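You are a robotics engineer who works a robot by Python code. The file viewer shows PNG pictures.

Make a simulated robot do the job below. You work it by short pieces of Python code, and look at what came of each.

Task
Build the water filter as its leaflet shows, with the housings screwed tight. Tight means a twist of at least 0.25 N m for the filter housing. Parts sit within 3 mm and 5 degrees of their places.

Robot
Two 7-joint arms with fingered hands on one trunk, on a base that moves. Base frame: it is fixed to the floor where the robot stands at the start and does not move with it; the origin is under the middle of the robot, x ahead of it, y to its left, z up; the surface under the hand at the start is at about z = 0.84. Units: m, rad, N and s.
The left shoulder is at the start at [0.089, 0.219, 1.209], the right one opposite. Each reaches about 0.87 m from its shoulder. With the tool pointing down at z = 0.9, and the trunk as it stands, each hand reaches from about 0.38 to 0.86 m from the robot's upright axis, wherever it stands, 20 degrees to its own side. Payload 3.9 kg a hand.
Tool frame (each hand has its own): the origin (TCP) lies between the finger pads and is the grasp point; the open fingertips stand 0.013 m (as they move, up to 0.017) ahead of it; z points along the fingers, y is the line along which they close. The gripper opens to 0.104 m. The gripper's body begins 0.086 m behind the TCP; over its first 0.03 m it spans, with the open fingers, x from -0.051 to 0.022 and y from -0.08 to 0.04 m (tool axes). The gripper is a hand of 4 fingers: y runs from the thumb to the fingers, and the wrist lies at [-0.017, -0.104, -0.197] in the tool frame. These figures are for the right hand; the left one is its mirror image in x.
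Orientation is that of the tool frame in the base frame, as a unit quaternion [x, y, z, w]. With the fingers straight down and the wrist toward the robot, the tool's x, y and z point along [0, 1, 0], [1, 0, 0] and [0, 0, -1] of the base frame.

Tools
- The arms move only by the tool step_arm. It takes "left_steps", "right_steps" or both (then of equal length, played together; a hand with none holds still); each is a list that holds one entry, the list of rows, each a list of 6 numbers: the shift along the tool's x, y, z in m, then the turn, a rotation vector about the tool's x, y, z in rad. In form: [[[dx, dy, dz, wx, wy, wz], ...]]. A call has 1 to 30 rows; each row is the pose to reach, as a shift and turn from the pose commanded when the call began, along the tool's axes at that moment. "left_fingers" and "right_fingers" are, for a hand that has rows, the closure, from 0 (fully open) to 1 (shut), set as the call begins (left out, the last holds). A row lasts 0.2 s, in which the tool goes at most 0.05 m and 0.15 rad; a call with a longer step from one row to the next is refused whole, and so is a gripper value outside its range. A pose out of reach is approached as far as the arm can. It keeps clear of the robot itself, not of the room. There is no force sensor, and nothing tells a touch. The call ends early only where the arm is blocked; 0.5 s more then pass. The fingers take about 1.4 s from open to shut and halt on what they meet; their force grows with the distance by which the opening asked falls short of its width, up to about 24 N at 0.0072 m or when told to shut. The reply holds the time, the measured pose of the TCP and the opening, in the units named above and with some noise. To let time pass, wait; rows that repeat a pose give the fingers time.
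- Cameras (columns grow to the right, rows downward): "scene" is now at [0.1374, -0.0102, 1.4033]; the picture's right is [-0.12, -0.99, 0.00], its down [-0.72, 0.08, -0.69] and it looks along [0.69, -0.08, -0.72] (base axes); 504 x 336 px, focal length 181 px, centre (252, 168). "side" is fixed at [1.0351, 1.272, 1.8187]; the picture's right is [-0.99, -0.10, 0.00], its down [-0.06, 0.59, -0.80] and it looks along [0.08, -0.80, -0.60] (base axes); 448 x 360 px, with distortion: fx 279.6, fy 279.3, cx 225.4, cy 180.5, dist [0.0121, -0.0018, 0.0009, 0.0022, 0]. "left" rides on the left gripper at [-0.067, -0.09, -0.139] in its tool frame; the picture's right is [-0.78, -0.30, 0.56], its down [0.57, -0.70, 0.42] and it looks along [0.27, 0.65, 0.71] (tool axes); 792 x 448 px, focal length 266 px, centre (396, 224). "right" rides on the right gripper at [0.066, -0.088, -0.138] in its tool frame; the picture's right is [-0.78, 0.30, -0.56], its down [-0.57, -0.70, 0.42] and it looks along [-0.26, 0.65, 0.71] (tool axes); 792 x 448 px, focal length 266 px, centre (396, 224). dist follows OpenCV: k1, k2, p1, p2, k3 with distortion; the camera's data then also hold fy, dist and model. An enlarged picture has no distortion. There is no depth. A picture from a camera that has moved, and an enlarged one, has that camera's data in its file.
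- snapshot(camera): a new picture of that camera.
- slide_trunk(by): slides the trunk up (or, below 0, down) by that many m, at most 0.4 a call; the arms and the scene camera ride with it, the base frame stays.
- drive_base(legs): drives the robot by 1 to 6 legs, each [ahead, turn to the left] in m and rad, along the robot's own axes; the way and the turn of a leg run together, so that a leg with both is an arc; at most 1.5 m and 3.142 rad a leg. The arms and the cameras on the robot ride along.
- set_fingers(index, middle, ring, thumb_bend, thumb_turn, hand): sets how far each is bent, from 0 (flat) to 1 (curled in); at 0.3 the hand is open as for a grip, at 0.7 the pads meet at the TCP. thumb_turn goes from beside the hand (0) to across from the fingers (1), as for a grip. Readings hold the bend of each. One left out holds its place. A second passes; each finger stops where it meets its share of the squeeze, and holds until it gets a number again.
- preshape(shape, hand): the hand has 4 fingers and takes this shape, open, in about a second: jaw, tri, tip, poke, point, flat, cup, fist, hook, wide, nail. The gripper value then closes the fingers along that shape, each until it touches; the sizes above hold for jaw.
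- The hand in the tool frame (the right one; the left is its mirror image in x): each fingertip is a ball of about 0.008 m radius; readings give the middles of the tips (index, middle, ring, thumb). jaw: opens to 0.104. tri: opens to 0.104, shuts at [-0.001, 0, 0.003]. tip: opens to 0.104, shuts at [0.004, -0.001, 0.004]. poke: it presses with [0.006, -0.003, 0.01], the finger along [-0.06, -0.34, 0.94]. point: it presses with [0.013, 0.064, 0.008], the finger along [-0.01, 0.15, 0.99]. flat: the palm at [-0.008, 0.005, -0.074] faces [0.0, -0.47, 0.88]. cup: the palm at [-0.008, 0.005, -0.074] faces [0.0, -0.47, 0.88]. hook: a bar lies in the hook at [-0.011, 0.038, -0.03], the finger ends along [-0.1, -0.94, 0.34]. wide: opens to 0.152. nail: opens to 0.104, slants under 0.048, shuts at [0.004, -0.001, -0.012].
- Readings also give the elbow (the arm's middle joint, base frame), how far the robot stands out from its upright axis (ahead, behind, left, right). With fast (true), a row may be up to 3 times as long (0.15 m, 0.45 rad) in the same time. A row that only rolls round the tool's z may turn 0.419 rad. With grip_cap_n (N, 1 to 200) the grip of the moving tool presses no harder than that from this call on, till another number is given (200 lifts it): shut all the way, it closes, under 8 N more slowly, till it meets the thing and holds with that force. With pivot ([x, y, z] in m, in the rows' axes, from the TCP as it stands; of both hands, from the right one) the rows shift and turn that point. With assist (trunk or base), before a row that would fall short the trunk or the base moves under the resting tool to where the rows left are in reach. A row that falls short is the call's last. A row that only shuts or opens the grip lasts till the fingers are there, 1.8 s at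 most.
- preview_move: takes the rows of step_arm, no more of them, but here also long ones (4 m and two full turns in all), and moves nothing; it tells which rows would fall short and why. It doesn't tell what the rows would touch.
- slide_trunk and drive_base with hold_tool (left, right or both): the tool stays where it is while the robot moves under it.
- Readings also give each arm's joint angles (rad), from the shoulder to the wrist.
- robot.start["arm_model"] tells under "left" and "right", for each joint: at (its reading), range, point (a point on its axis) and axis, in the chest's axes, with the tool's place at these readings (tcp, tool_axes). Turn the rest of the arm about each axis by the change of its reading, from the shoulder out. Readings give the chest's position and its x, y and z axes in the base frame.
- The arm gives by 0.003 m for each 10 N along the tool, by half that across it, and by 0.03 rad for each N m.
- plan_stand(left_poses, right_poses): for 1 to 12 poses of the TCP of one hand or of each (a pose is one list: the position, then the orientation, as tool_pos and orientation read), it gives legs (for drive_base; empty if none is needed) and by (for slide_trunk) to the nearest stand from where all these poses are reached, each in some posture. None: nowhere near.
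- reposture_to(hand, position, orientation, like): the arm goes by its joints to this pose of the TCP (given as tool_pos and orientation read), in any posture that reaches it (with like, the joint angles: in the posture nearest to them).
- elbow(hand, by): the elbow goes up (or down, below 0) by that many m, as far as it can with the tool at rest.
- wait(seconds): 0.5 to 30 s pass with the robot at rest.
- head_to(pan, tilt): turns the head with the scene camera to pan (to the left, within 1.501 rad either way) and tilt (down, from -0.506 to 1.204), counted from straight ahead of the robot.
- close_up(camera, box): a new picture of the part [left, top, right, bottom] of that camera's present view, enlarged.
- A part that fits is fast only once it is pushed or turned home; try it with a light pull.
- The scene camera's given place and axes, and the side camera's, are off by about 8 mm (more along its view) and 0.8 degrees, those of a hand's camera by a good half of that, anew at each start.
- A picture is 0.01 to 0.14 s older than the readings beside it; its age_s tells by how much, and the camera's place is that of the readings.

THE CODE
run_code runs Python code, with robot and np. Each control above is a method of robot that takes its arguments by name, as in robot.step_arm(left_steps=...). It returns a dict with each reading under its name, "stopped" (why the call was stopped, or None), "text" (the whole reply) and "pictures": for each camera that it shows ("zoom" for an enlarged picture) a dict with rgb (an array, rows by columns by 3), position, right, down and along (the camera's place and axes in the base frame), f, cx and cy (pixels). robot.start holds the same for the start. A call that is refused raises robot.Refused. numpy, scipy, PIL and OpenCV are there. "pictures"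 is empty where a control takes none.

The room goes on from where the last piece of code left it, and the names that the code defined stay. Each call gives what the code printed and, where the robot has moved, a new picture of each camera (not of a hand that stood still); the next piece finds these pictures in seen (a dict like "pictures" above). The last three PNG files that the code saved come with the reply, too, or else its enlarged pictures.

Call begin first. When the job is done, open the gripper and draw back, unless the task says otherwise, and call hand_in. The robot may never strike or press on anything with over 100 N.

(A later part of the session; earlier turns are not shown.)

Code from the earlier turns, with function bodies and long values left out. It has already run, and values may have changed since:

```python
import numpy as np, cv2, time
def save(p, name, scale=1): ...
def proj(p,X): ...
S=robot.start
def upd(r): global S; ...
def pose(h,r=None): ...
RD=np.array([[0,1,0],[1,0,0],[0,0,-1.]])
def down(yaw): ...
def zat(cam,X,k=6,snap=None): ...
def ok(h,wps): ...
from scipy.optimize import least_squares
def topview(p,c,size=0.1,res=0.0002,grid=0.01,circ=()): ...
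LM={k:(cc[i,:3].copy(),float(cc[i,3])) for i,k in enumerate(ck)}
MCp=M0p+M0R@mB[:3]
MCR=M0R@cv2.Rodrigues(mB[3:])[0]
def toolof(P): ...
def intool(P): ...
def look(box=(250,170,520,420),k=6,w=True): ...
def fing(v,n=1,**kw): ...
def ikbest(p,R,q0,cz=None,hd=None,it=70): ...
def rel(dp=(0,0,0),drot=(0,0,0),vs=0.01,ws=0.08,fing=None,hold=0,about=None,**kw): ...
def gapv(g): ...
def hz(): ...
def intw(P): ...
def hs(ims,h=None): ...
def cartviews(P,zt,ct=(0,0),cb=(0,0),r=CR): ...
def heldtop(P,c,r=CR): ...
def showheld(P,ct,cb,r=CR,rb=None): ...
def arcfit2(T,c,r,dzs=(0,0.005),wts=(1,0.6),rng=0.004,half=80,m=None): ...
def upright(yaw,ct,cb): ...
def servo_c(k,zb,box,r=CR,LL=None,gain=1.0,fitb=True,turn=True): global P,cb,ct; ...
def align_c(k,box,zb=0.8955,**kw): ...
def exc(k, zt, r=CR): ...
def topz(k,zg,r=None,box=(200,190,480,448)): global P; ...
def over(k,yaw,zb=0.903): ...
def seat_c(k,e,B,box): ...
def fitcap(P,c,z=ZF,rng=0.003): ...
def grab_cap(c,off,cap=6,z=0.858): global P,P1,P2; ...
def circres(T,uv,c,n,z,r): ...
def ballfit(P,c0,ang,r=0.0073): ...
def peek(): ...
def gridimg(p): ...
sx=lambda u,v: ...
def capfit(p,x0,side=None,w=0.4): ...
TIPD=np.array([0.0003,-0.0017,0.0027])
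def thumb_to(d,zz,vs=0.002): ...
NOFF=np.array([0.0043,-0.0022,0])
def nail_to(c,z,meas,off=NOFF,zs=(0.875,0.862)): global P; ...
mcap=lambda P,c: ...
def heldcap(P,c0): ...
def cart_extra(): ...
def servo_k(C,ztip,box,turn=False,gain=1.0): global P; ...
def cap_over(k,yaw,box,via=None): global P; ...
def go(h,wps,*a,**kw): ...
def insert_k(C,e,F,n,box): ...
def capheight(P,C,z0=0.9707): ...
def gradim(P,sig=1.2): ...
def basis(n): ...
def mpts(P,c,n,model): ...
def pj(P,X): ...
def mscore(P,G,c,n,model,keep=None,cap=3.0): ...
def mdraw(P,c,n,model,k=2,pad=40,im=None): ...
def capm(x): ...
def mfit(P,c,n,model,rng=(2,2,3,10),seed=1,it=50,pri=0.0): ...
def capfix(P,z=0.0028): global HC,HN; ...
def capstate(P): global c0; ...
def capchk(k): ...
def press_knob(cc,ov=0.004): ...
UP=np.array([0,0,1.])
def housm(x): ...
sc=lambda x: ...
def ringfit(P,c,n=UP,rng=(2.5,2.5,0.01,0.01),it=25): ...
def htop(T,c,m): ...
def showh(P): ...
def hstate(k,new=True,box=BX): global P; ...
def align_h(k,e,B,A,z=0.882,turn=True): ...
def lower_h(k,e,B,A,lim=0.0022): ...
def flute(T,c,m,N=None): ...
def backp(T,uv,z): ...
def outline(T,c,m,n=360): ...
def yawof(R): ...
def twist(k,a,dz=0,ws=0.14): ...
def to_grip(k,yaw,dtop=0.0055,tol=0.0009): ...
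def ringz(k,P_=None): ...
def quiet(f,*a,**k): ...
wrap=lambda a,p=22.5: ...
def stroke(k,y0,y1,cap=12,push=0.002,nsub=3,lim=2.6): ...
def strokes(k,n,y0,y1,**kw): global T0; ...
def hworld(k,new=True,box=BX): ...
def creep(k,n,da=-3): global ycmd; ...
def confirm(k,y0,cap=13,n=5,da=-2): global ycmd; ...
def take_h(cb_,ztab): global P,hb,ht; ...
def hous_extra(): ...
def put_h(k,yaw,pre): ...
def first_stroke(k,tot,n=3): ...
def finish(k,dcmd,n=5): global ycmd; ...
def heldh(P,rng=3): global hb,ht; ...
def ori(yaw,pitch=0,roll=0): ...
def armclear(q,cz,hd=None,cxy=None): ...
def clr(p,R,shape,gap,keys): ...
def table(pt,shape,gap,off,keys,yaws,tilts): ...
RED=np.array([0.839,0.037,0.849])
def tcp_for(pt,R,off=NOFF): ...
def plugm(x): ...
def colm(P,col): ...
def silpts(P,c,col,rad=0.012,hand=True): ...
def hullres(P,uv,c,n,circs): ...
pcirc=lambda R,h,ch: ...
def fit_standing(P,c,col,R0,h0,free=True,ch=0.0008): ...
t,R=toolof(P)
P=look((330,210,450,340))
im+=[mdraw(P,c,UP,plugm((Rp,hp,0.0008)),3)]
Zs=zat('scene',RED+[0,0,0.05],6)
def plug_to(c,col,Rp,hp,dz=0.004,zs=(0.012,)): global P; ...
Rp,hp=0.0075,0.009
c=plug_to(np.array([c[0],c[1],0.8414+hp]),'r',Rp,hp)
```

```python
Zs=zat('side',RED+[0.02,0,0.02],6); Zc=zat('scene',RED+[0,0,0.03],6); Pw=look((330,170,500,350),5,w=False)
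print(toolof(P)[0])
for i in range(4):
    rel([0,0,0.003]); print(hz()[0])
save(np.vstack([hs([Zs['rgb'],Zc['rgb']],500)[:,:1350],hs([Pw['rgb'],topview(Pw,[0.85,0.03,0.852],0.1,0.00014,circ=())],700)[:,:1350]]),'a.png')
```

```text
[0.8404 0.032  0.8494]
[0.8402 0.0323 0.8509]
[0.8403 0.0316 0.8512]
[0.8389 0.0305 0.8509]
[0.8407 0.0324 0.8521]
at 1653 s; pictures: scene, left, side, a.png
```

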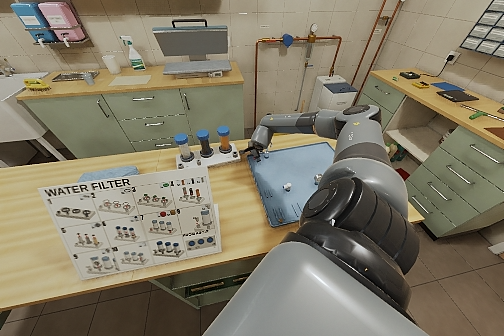

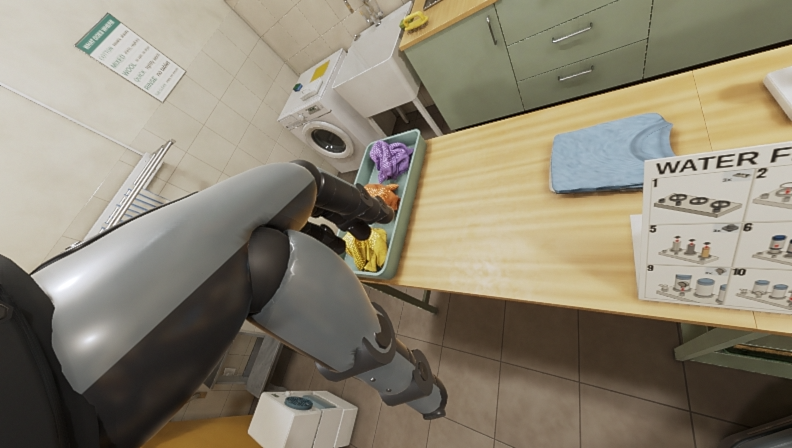

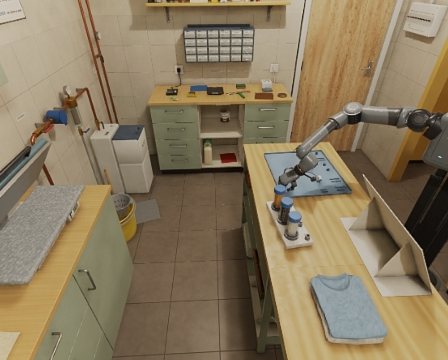

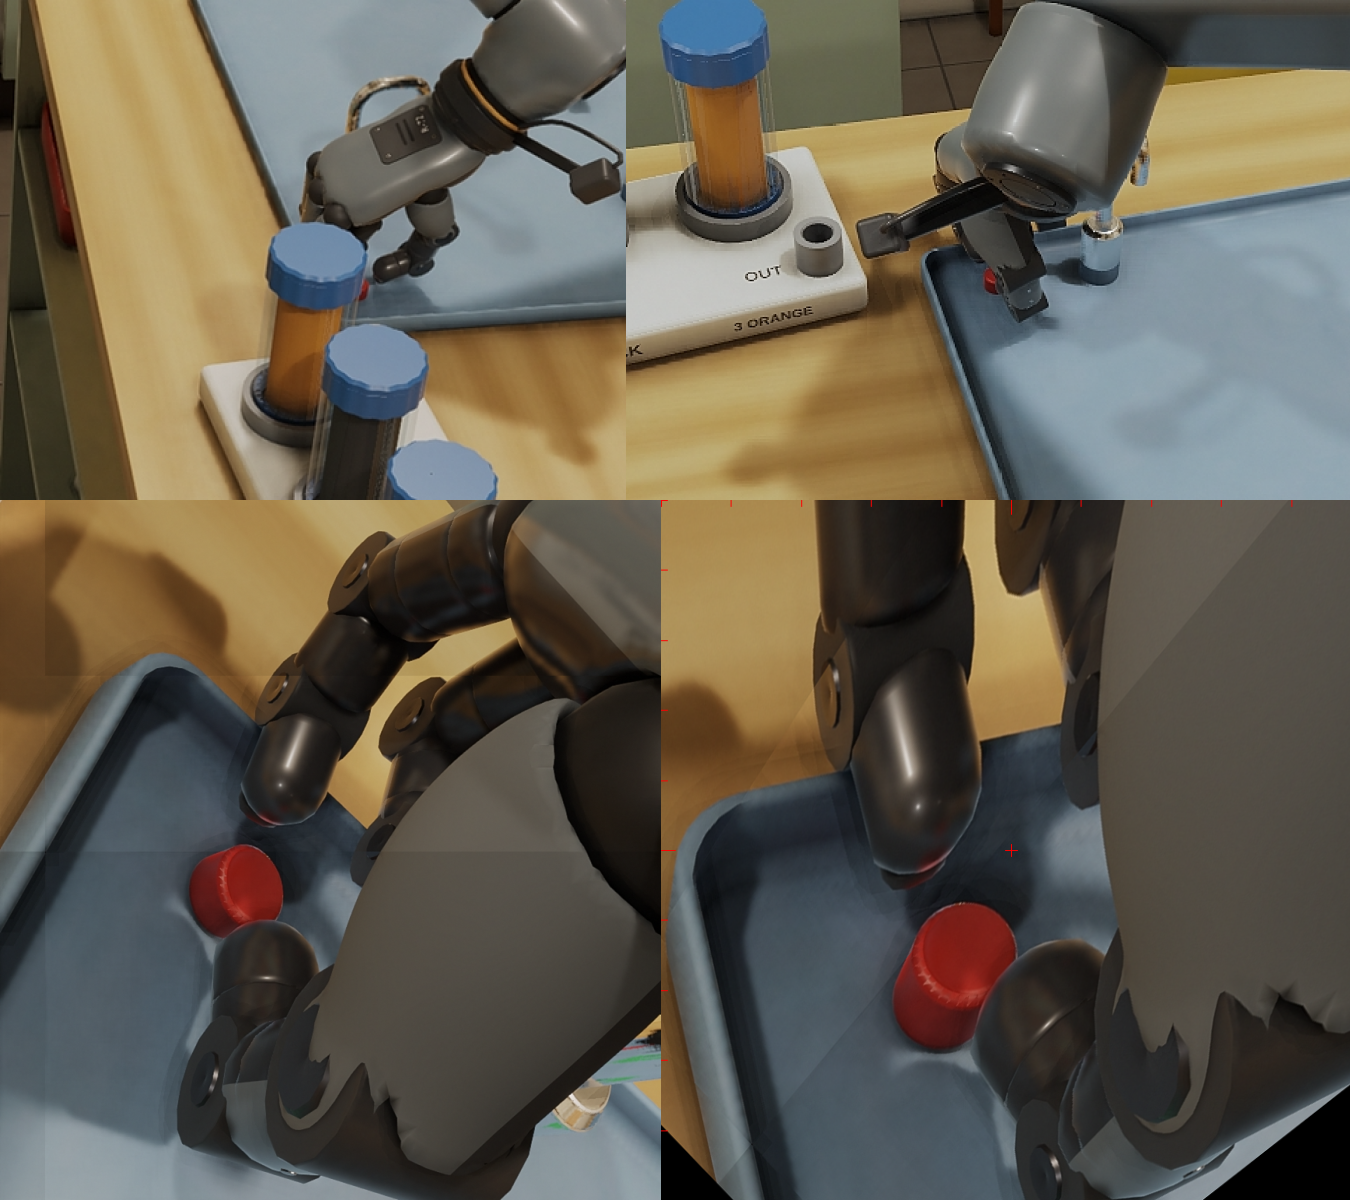

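```python
RED=np.array([0.8372,0.0354,0.8504])
rel([0,0.003,0.05],vs=0.01); rel([-0.01,0.015,0.10],vs=0.02)
r=upd(robot.preshape(shape='poke',hand='right')); print(S['right_fingertips'],S['right_finger_gap'])
P=look((300,190,480,380),5); save(P['rgb'],'a.png'); print(pose('right')[0])
```

```text
[[0.0061, -0.0088, -0.0005], [-0.0111, -0.0032, -0.0414], [-0.0301, -0.0073, -0.0472], [0.018, 0.0042, -0.0347]] 0.0001
[0.8301 0.0489 1.0015]
at 1659 s; pictures: scene, right, side, a.png
```

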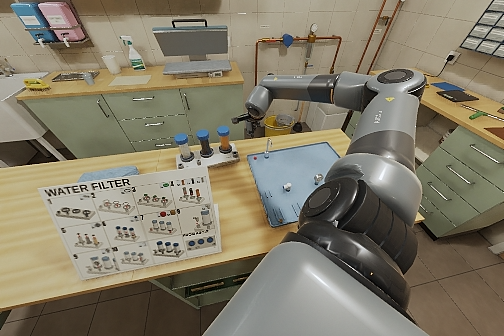

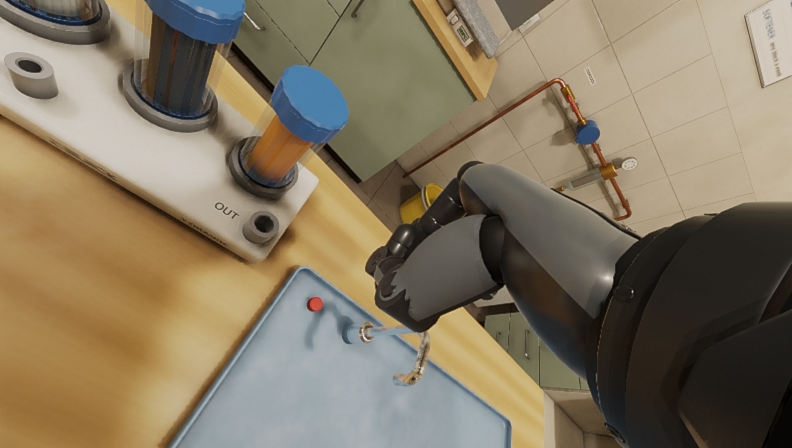

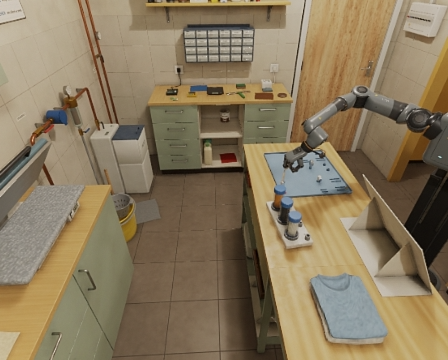

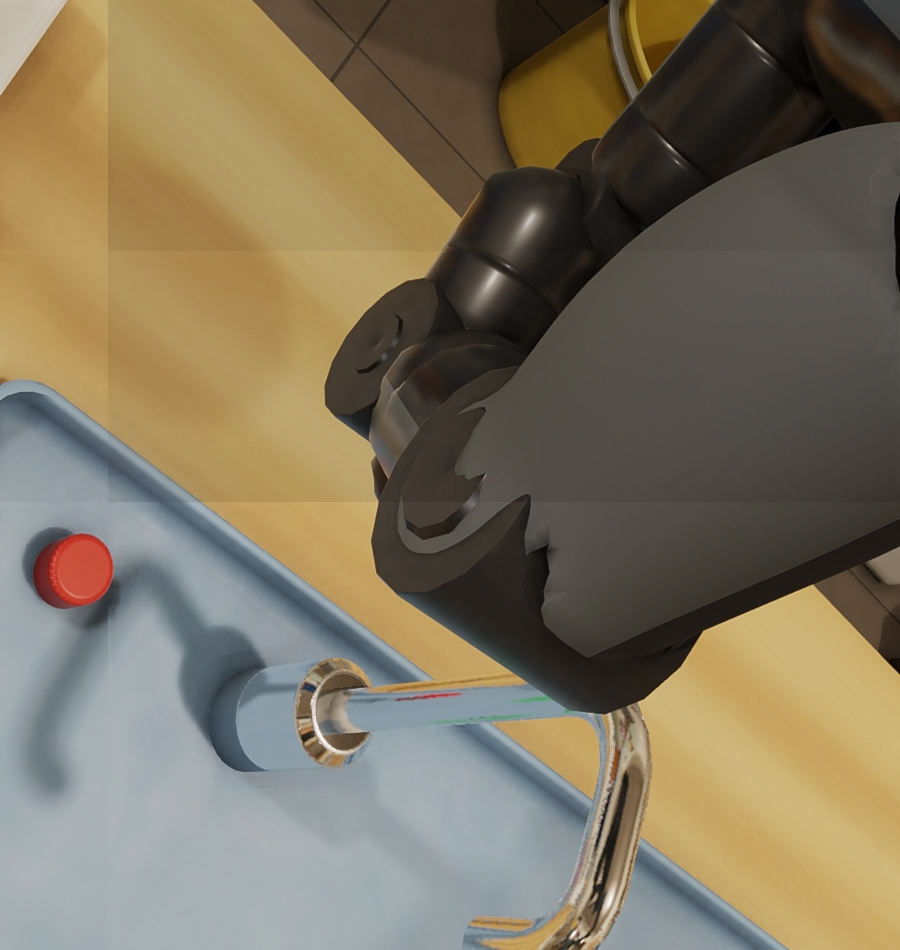

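```python
upd(robot.preshape(shape='tip',hand='right')); fing(gapv(0.018),3); print(S['right_fingertips'],S['right_finger_gap'])
tp=np.array(S['right_fingertips']); TOFF=(tp[0]+tp[3])/2+TIPD; print(TOFF)
Rr=ori(14,0,10)
for z in (0.95,0.92,0.90,0.87,0.852): print(z,clr(tcp_for([RED[0],RED[1],z],Rr,TOFF),Rr,'tip',0.018,['faucet','riser','spout','spout2','s3','out']))
go('right',[(tcp_for([RED[0],RED[1]+0.004,0.96],Rr,TOFF),Rr),(tcp_for([RED[0],RED[1]+0.002,0.875],Rr,TOFF),Rr)],vs=0.012,quiet=True)
P=look((330,210,450,340)); c=fit_standing(P,RED,'r',Rp,hp,free=False)[0]
t,R=toolof(P); rel(tcp_for([c[0]-0.001,c[1],0.861],R,TOFF)-t,vs=0.005)
P=look((330,210,450,340)); c=fit_standing(P,c,'r',Rp,hp,free=False)[0]; t,R=toolof(P); print((t+R@TOFF-c)*1000)
save(P['rgb'],'a.png')
```

```text
[[0.0069, 0.0157, 0.0033], [-0.0114, -0.003, -0.0457], [-0.0306, -0.0068, -0.054], [0.0006, -0.0169, 0.0024]] 0.018
[ 0.004  -0.0023  0.0056]
0.95 (np.float64(0.038666078900002), 'riser')
0.92 (np.float64(0.018896360462688916), 'riser')
0.9 (np.float64(0.014054758014827607), 'riser')
0.87 (np.float64(0.014054220133613805), 'riser')
0.852 (np.float64(0.014054220133613805), 'riser')
plug [0.8377 0.0354] R 7.50 h 9.00 res 0.88 px
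plug [0.8379 0.0357] R 7.50 h 9.00 res 1.18 px
[-0.653   0.4898 11.733 ]
at 1667 s; pictures: scene, right, side, a.png
```

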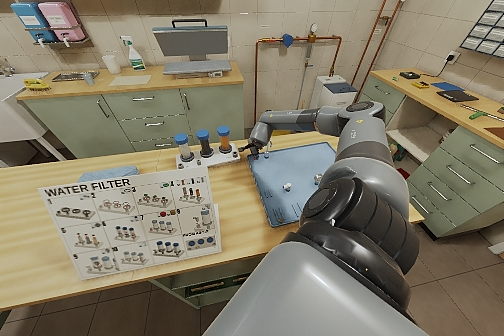

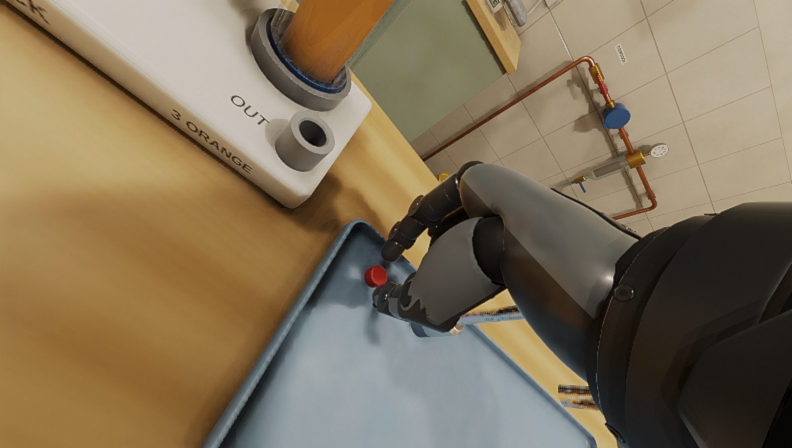

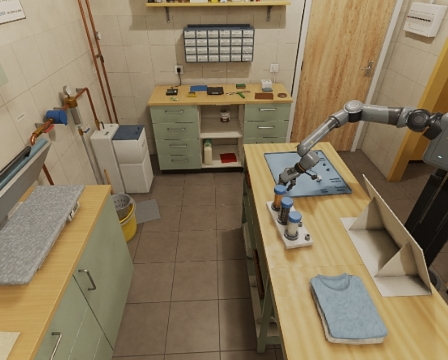

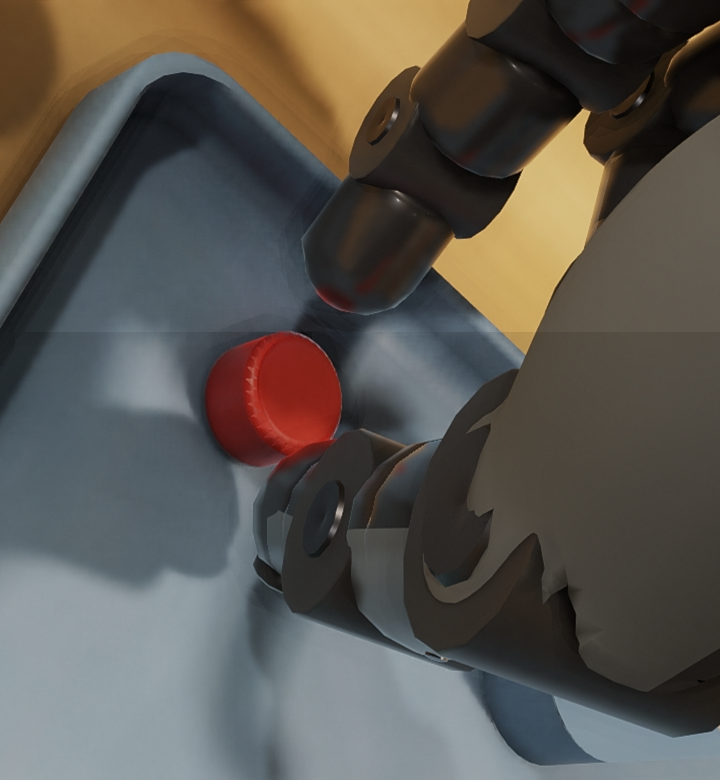

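```python
def descend(dzs,lim=0.0013,dxy=(0,0)):
    t,R=hz(); z=t[2]
    for i,dz in enumerate(dzs):
        rel([*(dxy if i==0 else (0,0)),dz],vs=0.003); z+=dz; t,R=hz(); print('cmd %.4f is %.4f'%(z,t[2]))
        if t[2]-z>lim: return t[2]-z
    return 0
ov=descend([-0.005,-0.002,-0.002,-0.0015,-0.001],dxy=(-0.0005,-0.0004))
if ov: rel([0,0,ov])
P=look((330,210,450,340)); c=fit_standing(P,c,'r',Rp,hp,free=False)[0]; t,R=toolof(P); print((t+R@TOFF-c)*1000); im=[P['rgb']]
fing(1.0,3,grip_cap_n=2); print(S['right_finger_gap'])
P=look((330,210,450,340)); c=fit_standing(P,c,'r',Rp,hp,free=False)[0]; t,R=toolof(P); print((t+R@TOFF-c)*1000); im+=[P['rgb']]
save(hs(im),'a.png')
```

```text
cmd 0.8633 is 0.8635
cmd 0.8613 is 0.8612
cmd 0.8593 is 0.8590
cmd 0.8578 is 0.8598
plug [0.8375 0.0343] R 7.50 h 9.00 res 1.82 px
[-0.9351 -0.0794  3.2113]
0.0116
plug [0.8367 0.0335] R 7.50 h 9.00 res 1.86 px
[0.0021 0.7091 3.1629]
at 1674 s; pictures: scene, right, side, a.png
```

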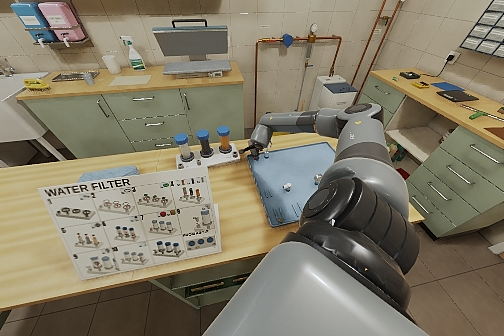

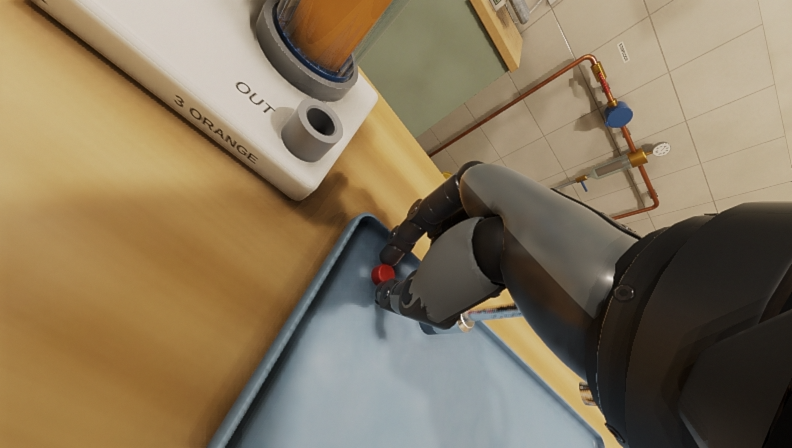

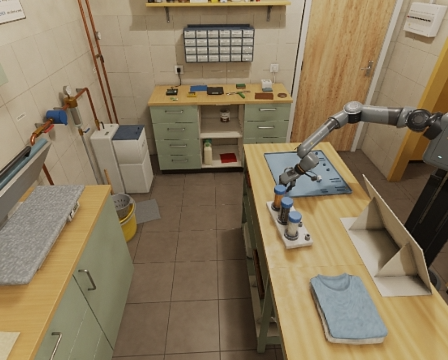

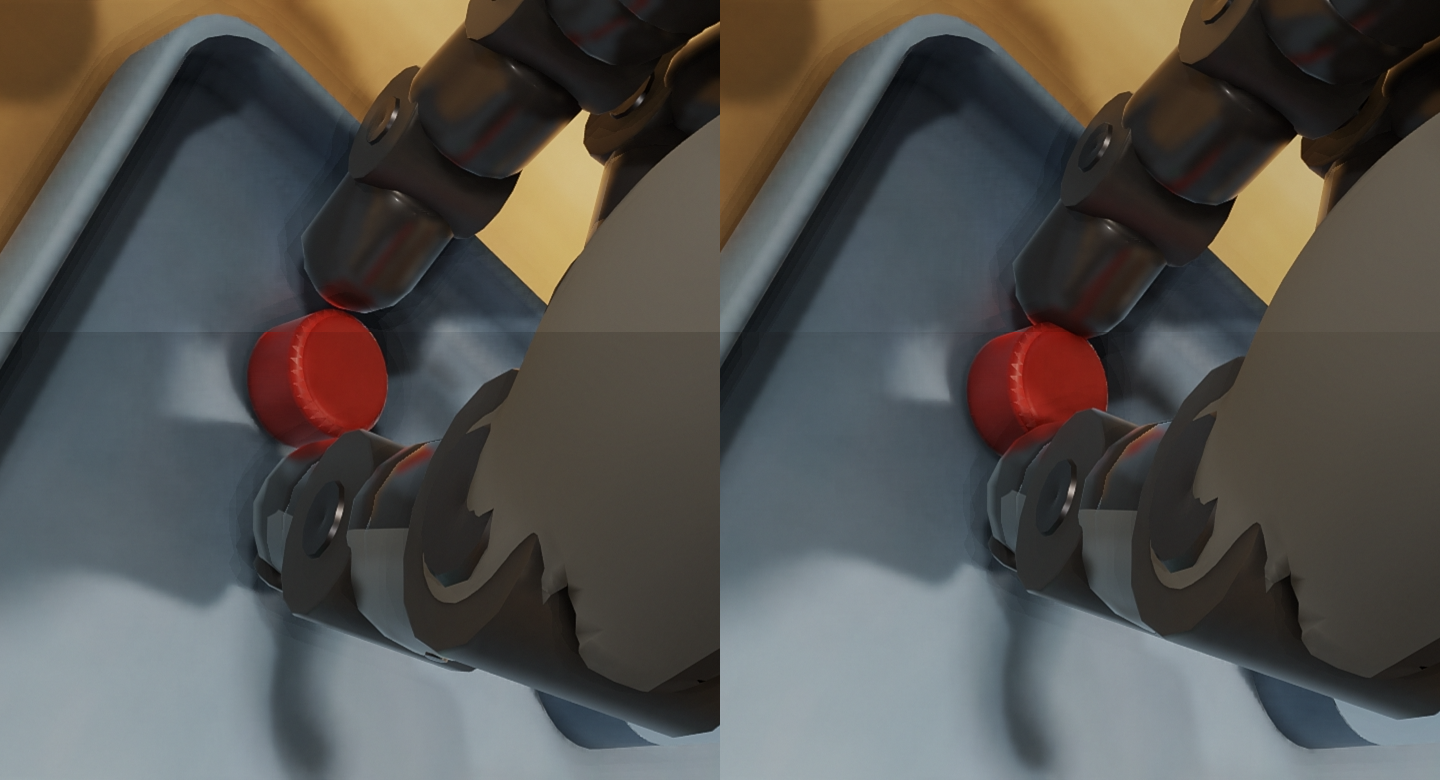

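```python
u=np.array([np.cos(np.radians(194)),np.sin(np.radians(194)),0])
rel(u*0.008,vs=0.002)
P=look((330,210,450,340)); c=fit_standing(P,c+u*0.008,'r',Rp,hp,free=False)[0]; t,R=toolof(P); print((t+R@TOFF-c)*1000,S['right_finger_gap']); im=[P['rgb']]
fing(gapv(0.019),2); rel([0,0,0.8498-(t+R@TOFF)[2]],vs=0.002); t,R=hz(); print((t+R@TOFF-c)*1000)
fing(1.0,3,grip_cap_n=2); print(S['right_finger_gap'])
rel(u*0.03+[0,0,0.0005],vs=0.004)
P=look((330,210,450,340)); c=fit_standing(P,c+u*0.03,'r',Rp,hp,free=False)[0]; t,R=toolof(P); print((t+R@TOFF-c)*1000,S['right_finger_gap']); im+=[P['rgb']]
save(hs(im),'a.png')
```

```text
plug [0.828 0.031] R 7.50 h 9.00 res 2.34 px
[0.4357 0.2528 3.1149] 0.0105
[1.216  1.6229 1.6227]
0.0063
plug [0.8017 0.0256] R 7.50 h 9.00 res 1.66 px
[-0.9755  1.1013  3.5268] 0.0062
at 1682 s; pictures: scene, right, side, a.png
```

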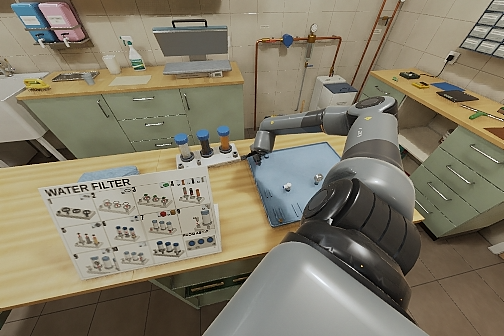

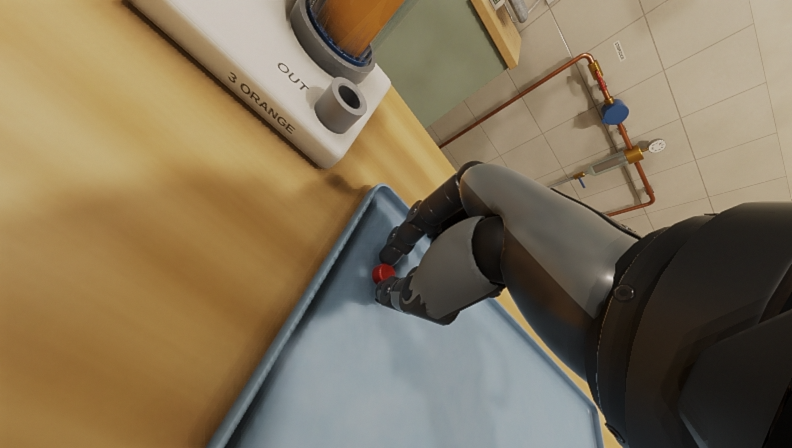

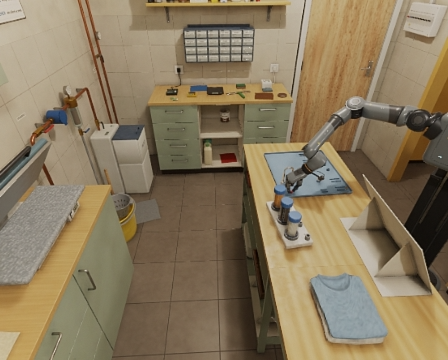

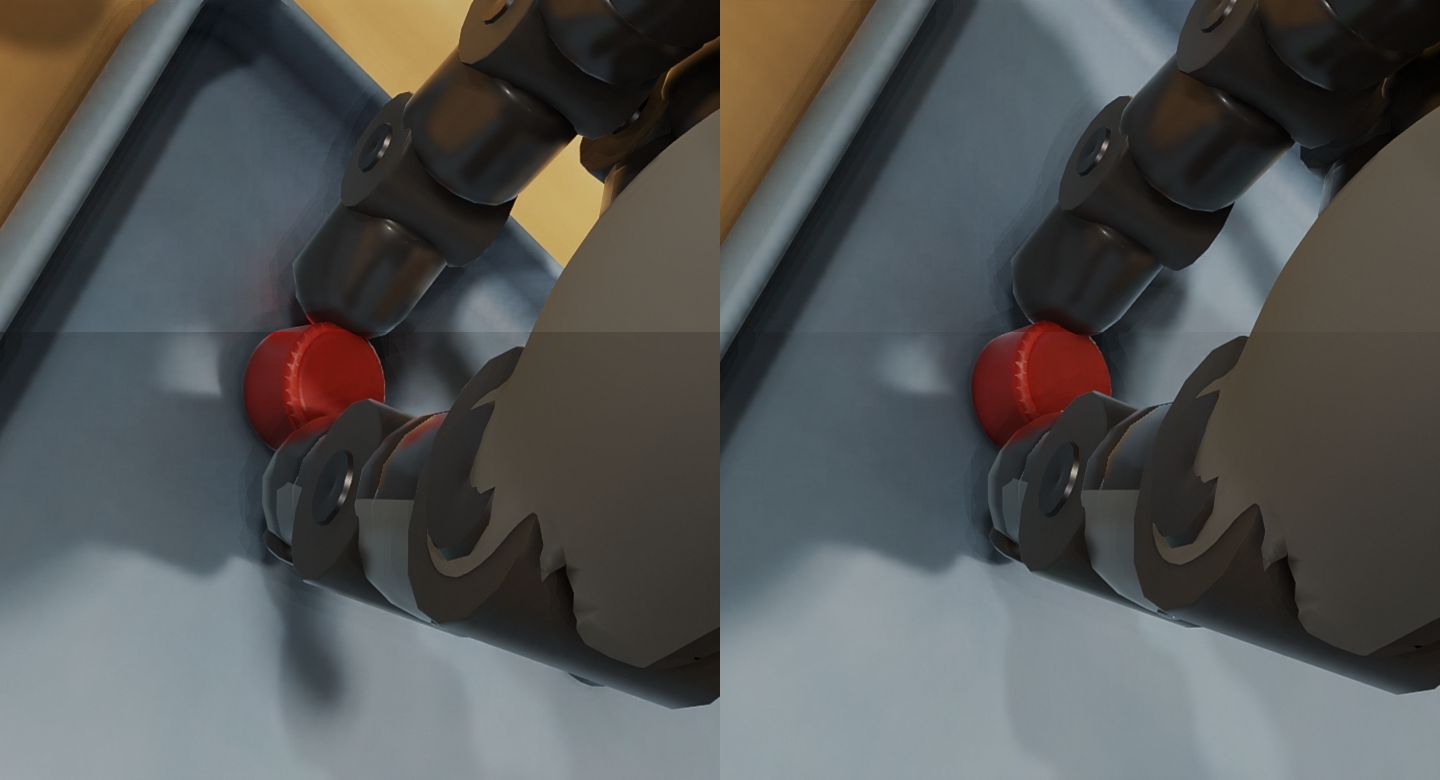

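```python
fing(gapv(0.020),2); rel([0,0,0.008],vs=0.004)
P=look((330,210,450,340)); c=fit_standing(P,c,'r',Rp,hp,free=False)[0]; RED=c.copy()
TL=[(0,0),(0,3),(0,5),(0,8),(0,10)]
for d in (0,0.02,0.04):
    print(d); table(RED+u*d-[0,0,0.004],'nail',0.018,NOFF,['faucet','riser','spout','spout2','s3','out'],range(-45,31,15),TL)
save(P['rgb'],'a.png',0.7)
```

```text
plug [0.8002 0.0251] R 7.50 h 9.00 res 1.32 px
0
        0/0    0/3    0/5    0/8   0/10
 -45    -11    -11    -11    -10     -9
 -30     -9     -8     -9     -9     -9
 -15    -12    -10     -8     -6     -5
   0     -9     -6     -5     -3     -2
  15     -4     -1      0      2      4
  30     -6     -1      2      7     10
0.02
        0/0    0/3    0/5    0/8   0/10
 -45     -4     -3     -2      0      0
 -30     -6     -7     -8     -8     -8
 -15    -10     -7     -5     -3     -2
   0     -7     -5     -4     -2     -1
  15     -2      0      2      4      6
  30      0      5      8     13     15
0.04
        0/0    0/3    0/5    0/8   0/10
 -45     -2      0      0      2      2
 -30      6      6      7      7      8
 -15      0     -1     -1     -1      0
   0     -4     -3     -1      0      1
  15      0      4      7      9     11
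  30      6     11     14     17     18
at 1685 s; pictures: scene, right, side, a.png
```

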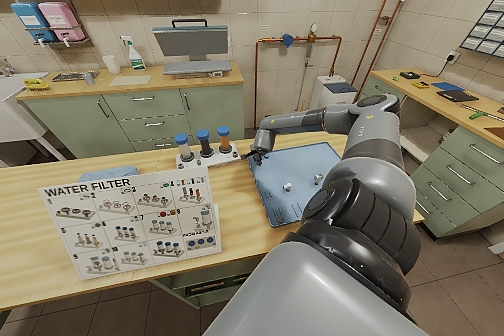

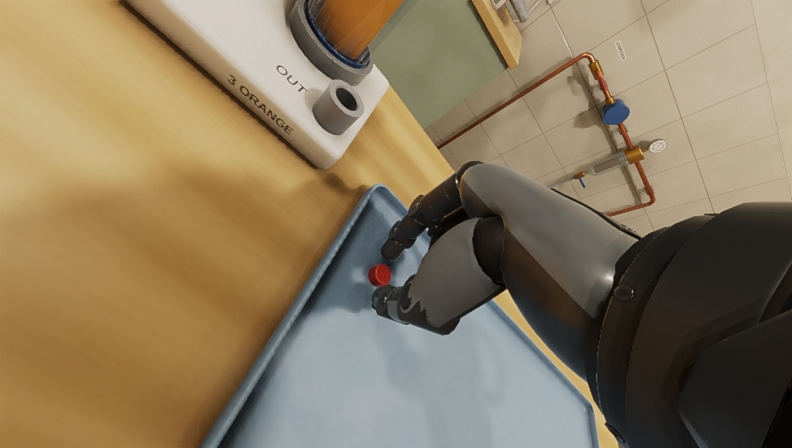

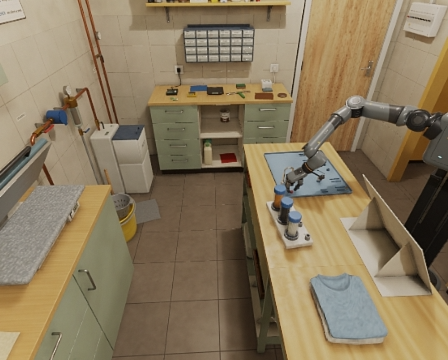

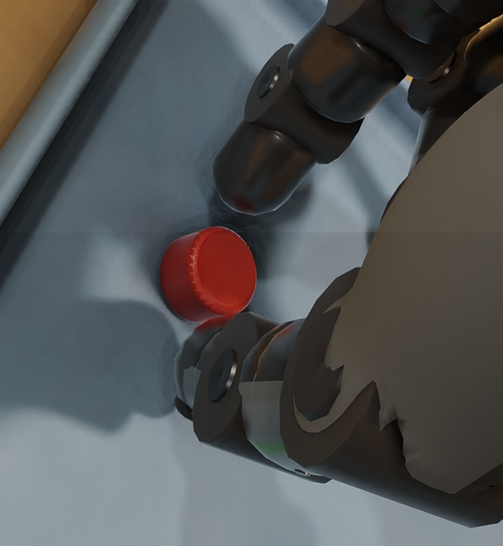

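```python
t,R=toolof(P); rel(tcp_for([c[0],c[1],0.8520],R,TOFF)-t,vs=0.003); t,R=hz(); print((t+R@TOFF-c)*1000)
fing(gapv(0.012),3,grip_cap_n=2); print(S['right_finger_gap'])
im=[]
for d in (u*0.022,u*0.024,u*0.022+[0.002,-0.006,0]):
    rel(d,vs=0.004); P=look((345,225,435,325)); c=fit_standing(P,c+d,'r',Rp,hp,free=False)[0]; t,R=toolof(P); e=t+R@TOFF-c; print(e*1000,S['right_finger_gap']); im+=[P['rgb']]
    if np.abs(e[:2]).max()>0.004: break
fing(gapv(0.020),2); rel([0,0,0.008],vs=0.004); P=look((345,225,435,325)); c=fit_standing(P,c,'r',Rp,hp,free=False)[0]; RED=c.copy()
rel([0,0,0.04],vs=0.01)
table(RED-[0,0,0.004],'nail',0.018,NOFF,['faucet','riser','spout','spout2','s3','out','elbow'],range(-45,31,15),TL)
save(hs(im+[P['rgb']],450),'a.png')
```

```text
[ 0.7885 -0.2175  2.2737]
0.0142
plug [0.7782 0.0189] R 7.50 h 9.00 res 1.23 px
[0.6532 0.1489 1.8412] 0.0142
plug [0.7563 0.014 ] R 7.50 h 9.00 res 1.32 px
[0.1597 0.0424 2.3918] 0.0138
plug [0.737  0.0018] R 7.50 h 9.00 res 1.43 px
[-0.0532  0.0488  2.355 ] 0.0138
plug [0.737  0.0019] R 7.50 h 9.00 res 1.15 px
        0/0    0/3    0/5    0/8   0/10
 -45      8      7      6      4      4
 -30      5      5      6      7      7
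 -15     14     16     17     19     19
   0     12     12     12     12     12
  15      5      6      7      9     10
  30     10     13     14     16     17
at 1698 s; pictures: scene, right, side, a.png
```

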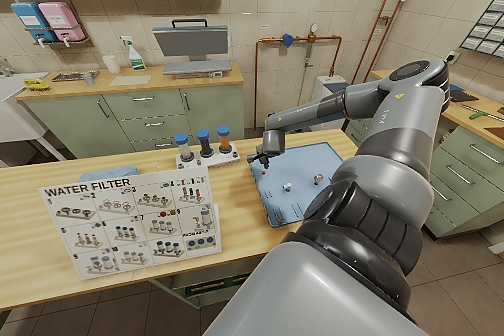

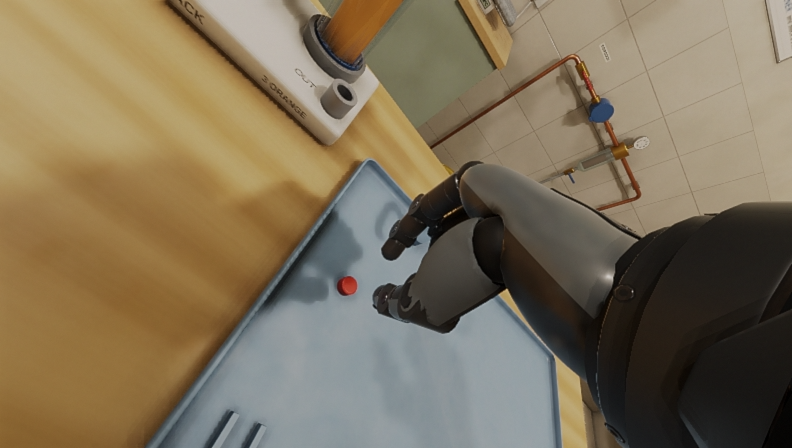

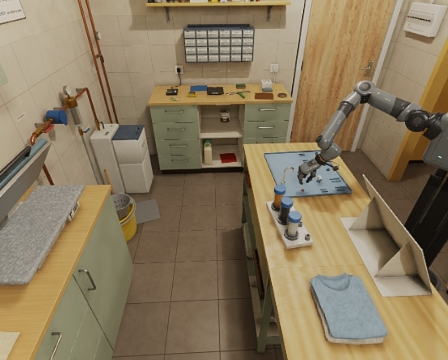

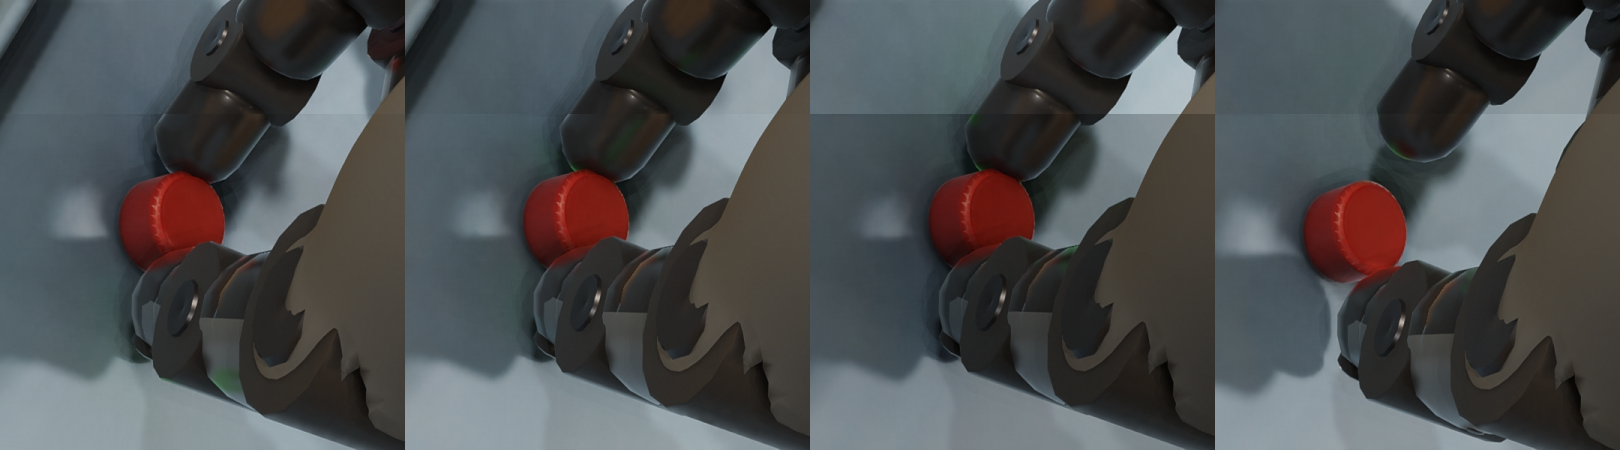

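```python
R=down(-12); go('right',[((0.69,0.0,0.93),R)],vs=0.015,quiet=True)
upd(robot.preshape(shape='nail',hand='right')); fing(gapv(0.019),3)
go('right',[(tcp_for([RED[0]-0.003,RED[1],0.875],R),R)],vs=0.012,quiet=True)
def plug_to(c,col,Rp,hp,dz=0.004,zs=(0.012,)):
    global P
    for zz in zs:
        t,R=toolof(P); rel(tcp_for([c[0],c[1],c[2]+zz-dz],R)-t,vs=0.005); P=look((345,225,435,325)); c=fit_standing(P,c,col,Rp,hp,free=False)[0]
    t,R=toolof(P); d=tcp_for([c[0],c[1],c[2]-dz],R)-t; print('d',d*1000); rel([d[0]*0.8,d[1]*0.8,d[2]],vs=0.003); dz_sum=0
    for i in range(4):
        P=look((345,225,435,325)); c=fit_standing(P,c,col,Rp,hp,free=False)[0]; t,R=toolof(P); d=tcp_for([c[0],c[1],c[2]-dz],R)-t; print('d',d*1000)
        if np.abs(d[:2]).max()<0.0008 and abs(d[2])<0.0006 or i==3: break
        if d[2]<-0.002 or dz_sum<-0.0015: print('blocked?'); break
        rel(d*0.7); dz_sum+=d[2]*0.7
    return c
P=look((330,210,450,340)); c=fit_standing(P,RED,'r',Rp,hp)[0]; c[2]=0.8414+hp
c=plug_to(c,'r',Rp,hp); Pq=P
save(P['rgb'],'a.png',1.2)
```

```text
plug [0.736  0.0023] R 7.50 h 8.85 res 0.58 px
plug [0.7369 0.0029] R 7.50 h 9.00 res 0.70 px
d [ -0.4759  -0.2056 -11.9987]
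plug [0.7359 0.0033] R 7.50 h 9.00 res 0.63 px
d [-0.3834 -1.0563 -1.0165]
plug [0.7363 0.0033] R 7.50 h 9.00 res 0.68 px
d [-1.1114  0.5337  1.1323]
plug [0.7363 0.0026] R 7.50 h 9.00 res 0.80 px
d [ 0.2298 -0.0128 -0.4331]
at 1711 s; pictures: scene, right, side, a.png
```

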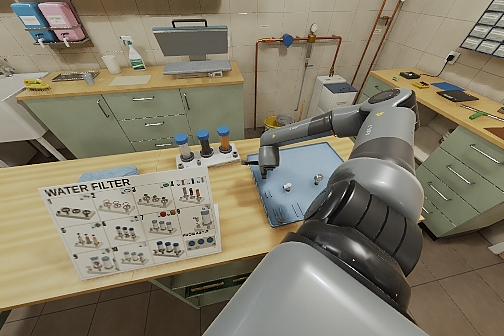

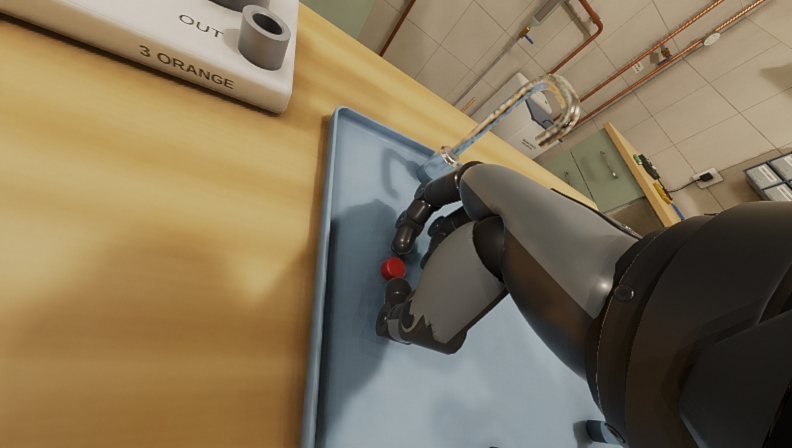

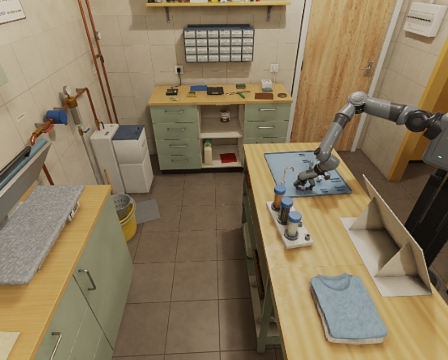

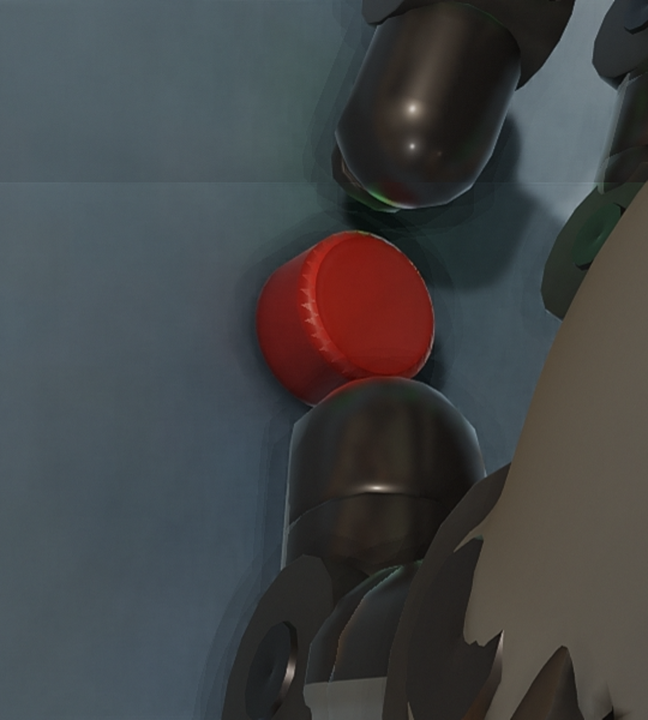

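```python
rel([0,0,-0.0007]); P=look((345,225,435,325)); c=fit_standing(P,c,'r',Rp,hp,free=False)[0]; t,R=toolof(P); PC=RD@R.T@(c-t); print('in tool',PC)
fing(1.0,3,grip_cap_n=3); print(S['right_finger_gap'],S['right_fingertips'])
P=look((345,225,435,325)); im=[P['rgb']]
rel([0,0,0.004],vs=0.002); P=look((345,225,435,325)); im+=[P['rgb']]; print(S['right_finger_gap'])
upd(robot.wait(seconds=2)); P=look((345,225,435,325)); im+=[P['rgb']]; print(S['right_finger_gap'])
save(hs(im),'a.png')
```

```text
plug [0.736  0.0031] R 7.50 h 9.00 res 0.71 px
in tool [-0.0012  0.0045  0.0038]
0.0079 [[0.0077, 0.0087, -0.0115], [-0.0114, -0.0025, -0.0508], [-0.0298, -0.0074, -0.0595], [0.0004, -0.0162, -0.0126]]
0.0079
0.0079
at 1717 s; pictures: scene, right, side, a.png
```

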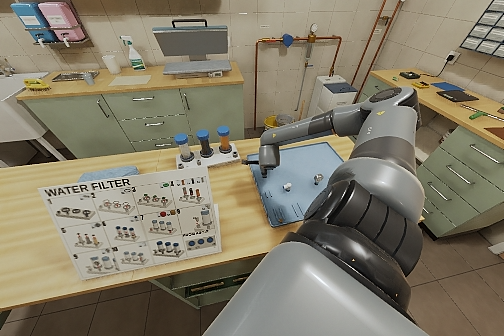

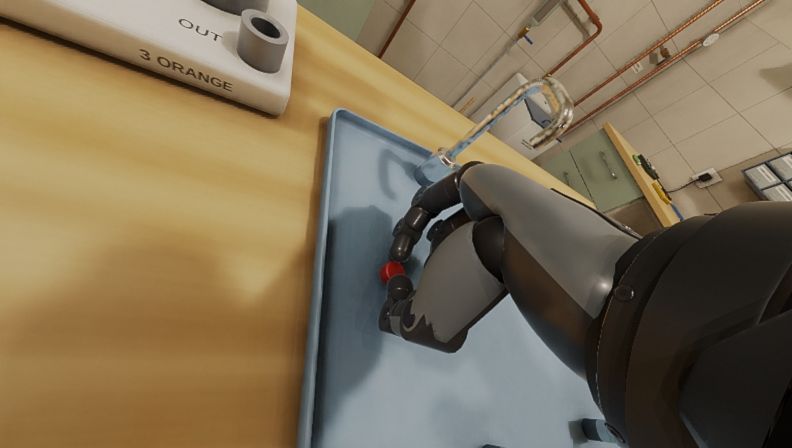

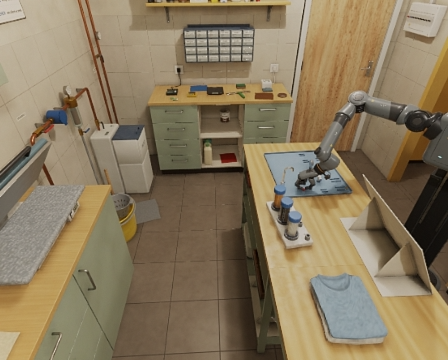

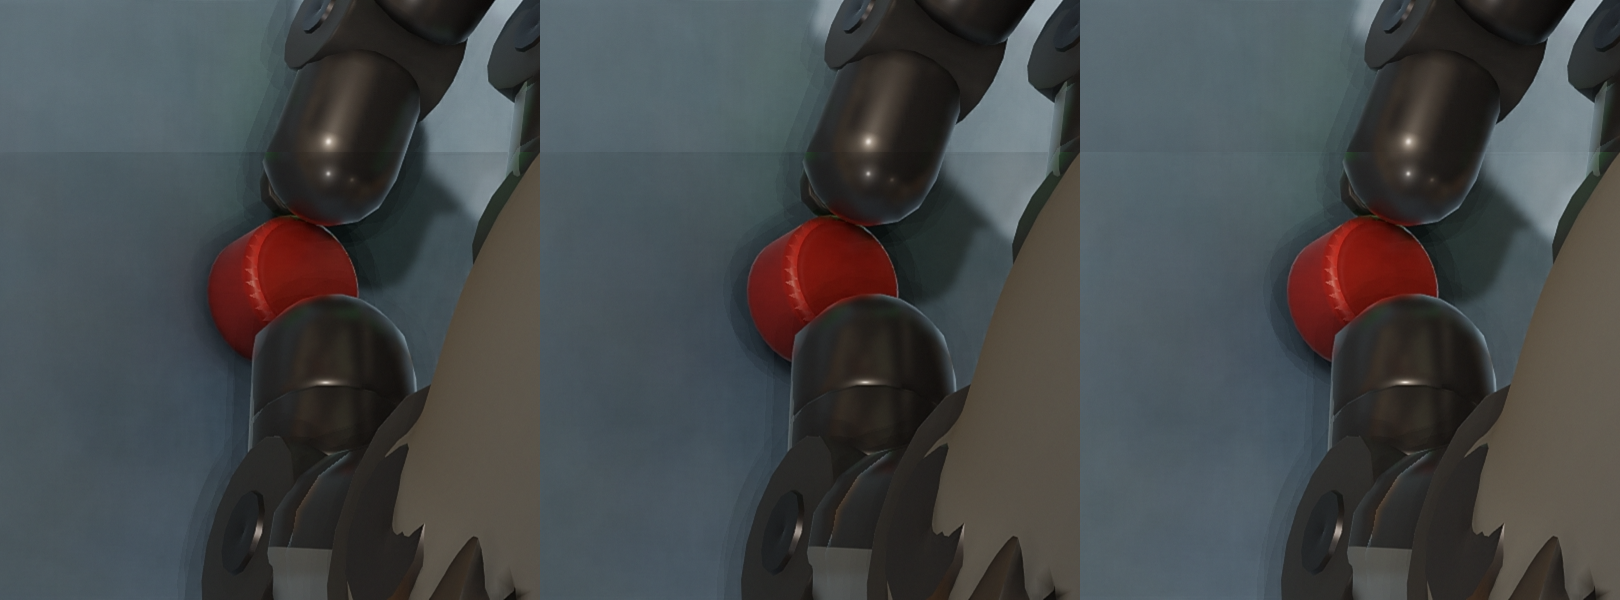

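```python
def ballmask(P,grow=0.0006):
    """true where the picture is not near the fingertips"""
    T=intool(P); m=np.full(P['rgb'].shape[:2],255,np.uint8)
    for i in (0,3):
        x=P['tips'][i]+TIPD; u=proj(T,x)[0]; cv2.circle(m,(int(u[0]),int(u[1])),int((0.0080+grow)/((x-MCp)@MCR[:,2])*P['f']),0,-1)
    return m
def heldplug(P,col,Rp,hp,c,n=UP,ch=0.001):
    T=intw(P); uv=silpts(T,c-n*hp/2,col); m=ballmask(P); uv=uv[m[uv[:,1].astype(int),uv[:,0].astype(int)]>0]; z0=c[2]
    def mk(x):
        nn=np.array([x[3],x[4],1.]); return x[:3],nn/np.linalg.norm(nn)
    x0=np.r_[c,n[:2]/n[2]]
    s=least_squares(lambda x:np.r_[hullres(T,uv,*mk(x),pcirc(Rp,hp,ch)),(x[2]-z0)*3e4,x[3:]*25],x0,x_scale=[.001,.001,.001,.05,.05],loss='cauchy',f_scale=1.0)
    cc,nn=mk(s.x); print('held plug',cc,'tilt',np.degrees(nn[:2]).round(1),'n',len(uv),'res %.2f'%np.median(np.abs(s.fun))); return cc,nn
PC,PN=heldplug(P,'r',Rp,hp,np.array([-0.003,0.0045,0.0038])); im=[mdraw(intw(P),PC,PN,plugm((Rp,hp,0.001)),3)]
def pathclr(wps,shape,gap,keys,n=8):
    p0,R0=pose('right'); out=[]
    for p,R in wps:
        w=cv2.Rodrigues(R@R0.T)[0].ravel(); best=(9,None)
        for s in np.linspace(0,1,n): best=min(best,clr(p0+(np.array(p)-p0)*s,cv2.Rodrigues(w*s)[0]@R0,shape,gap,keys))
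        out.append('%d%s'%(best[0]*1000,best[1])); p0,R0=np.array(p),R
    print('path',out)
Ro=down(-28); O=LM['out'][0]; off=RD@PC*[1,1,0]
w=[((0.725,0.005,0.885),down(-12)),((0.745,0.075,0.915),down(-20)),(tcp_for([O[0]-0.015,O[1]-0.012,0.912],Ro,off),Ro),(tcp_for([O[0],O[1],0.902],Ro,off),Ro)]
pathclr(w+[(tcp_for(O,Ro,off),Ro)],'nail',0.009,['s1','s2','s3','riser','spout','spout2','faucet']); print(ok('right',w+[(tcp_for(O,Ro,off),Ro)]))
for p,R in w+[(tcp_for(O,Ro,off),Ro)]:
    r=ikbest(p,R,S['right_joint angles'],it=0); print(r[0].round(2),armclear(r[0],S['chest position'][2])[0])
save(im[0],'a.png')
```

```text
held plug [-0.0058  0.0046  0.0038] tilt [-6.8  6.5] n 100 res 0.60
path ['17spout', '30spout', '35s3', '19s3', '19s3']
True
[ 0.31  1.77 -0.86  1.85 -2.3   0.92 -1.42] 0.20705776898951
[ 0.48  1.57 -0.8   1.75 -2.29  1.24 -1.45] 0.14799123745940274
[ 0.68  1.28 -0.8   1.32 -2.36  1.34 -1.58] 0.18582600125688883
[ 0.72  1.2  -0.82  1.21 -2.39  1.31 -1.61] 0.18796075956630112
[ 0.71  1.18 -0.82  1.18 -2.41  1.29 -1.61] 0.18616792406191085
at 1717 s; pictures: scene, side, a.png
```

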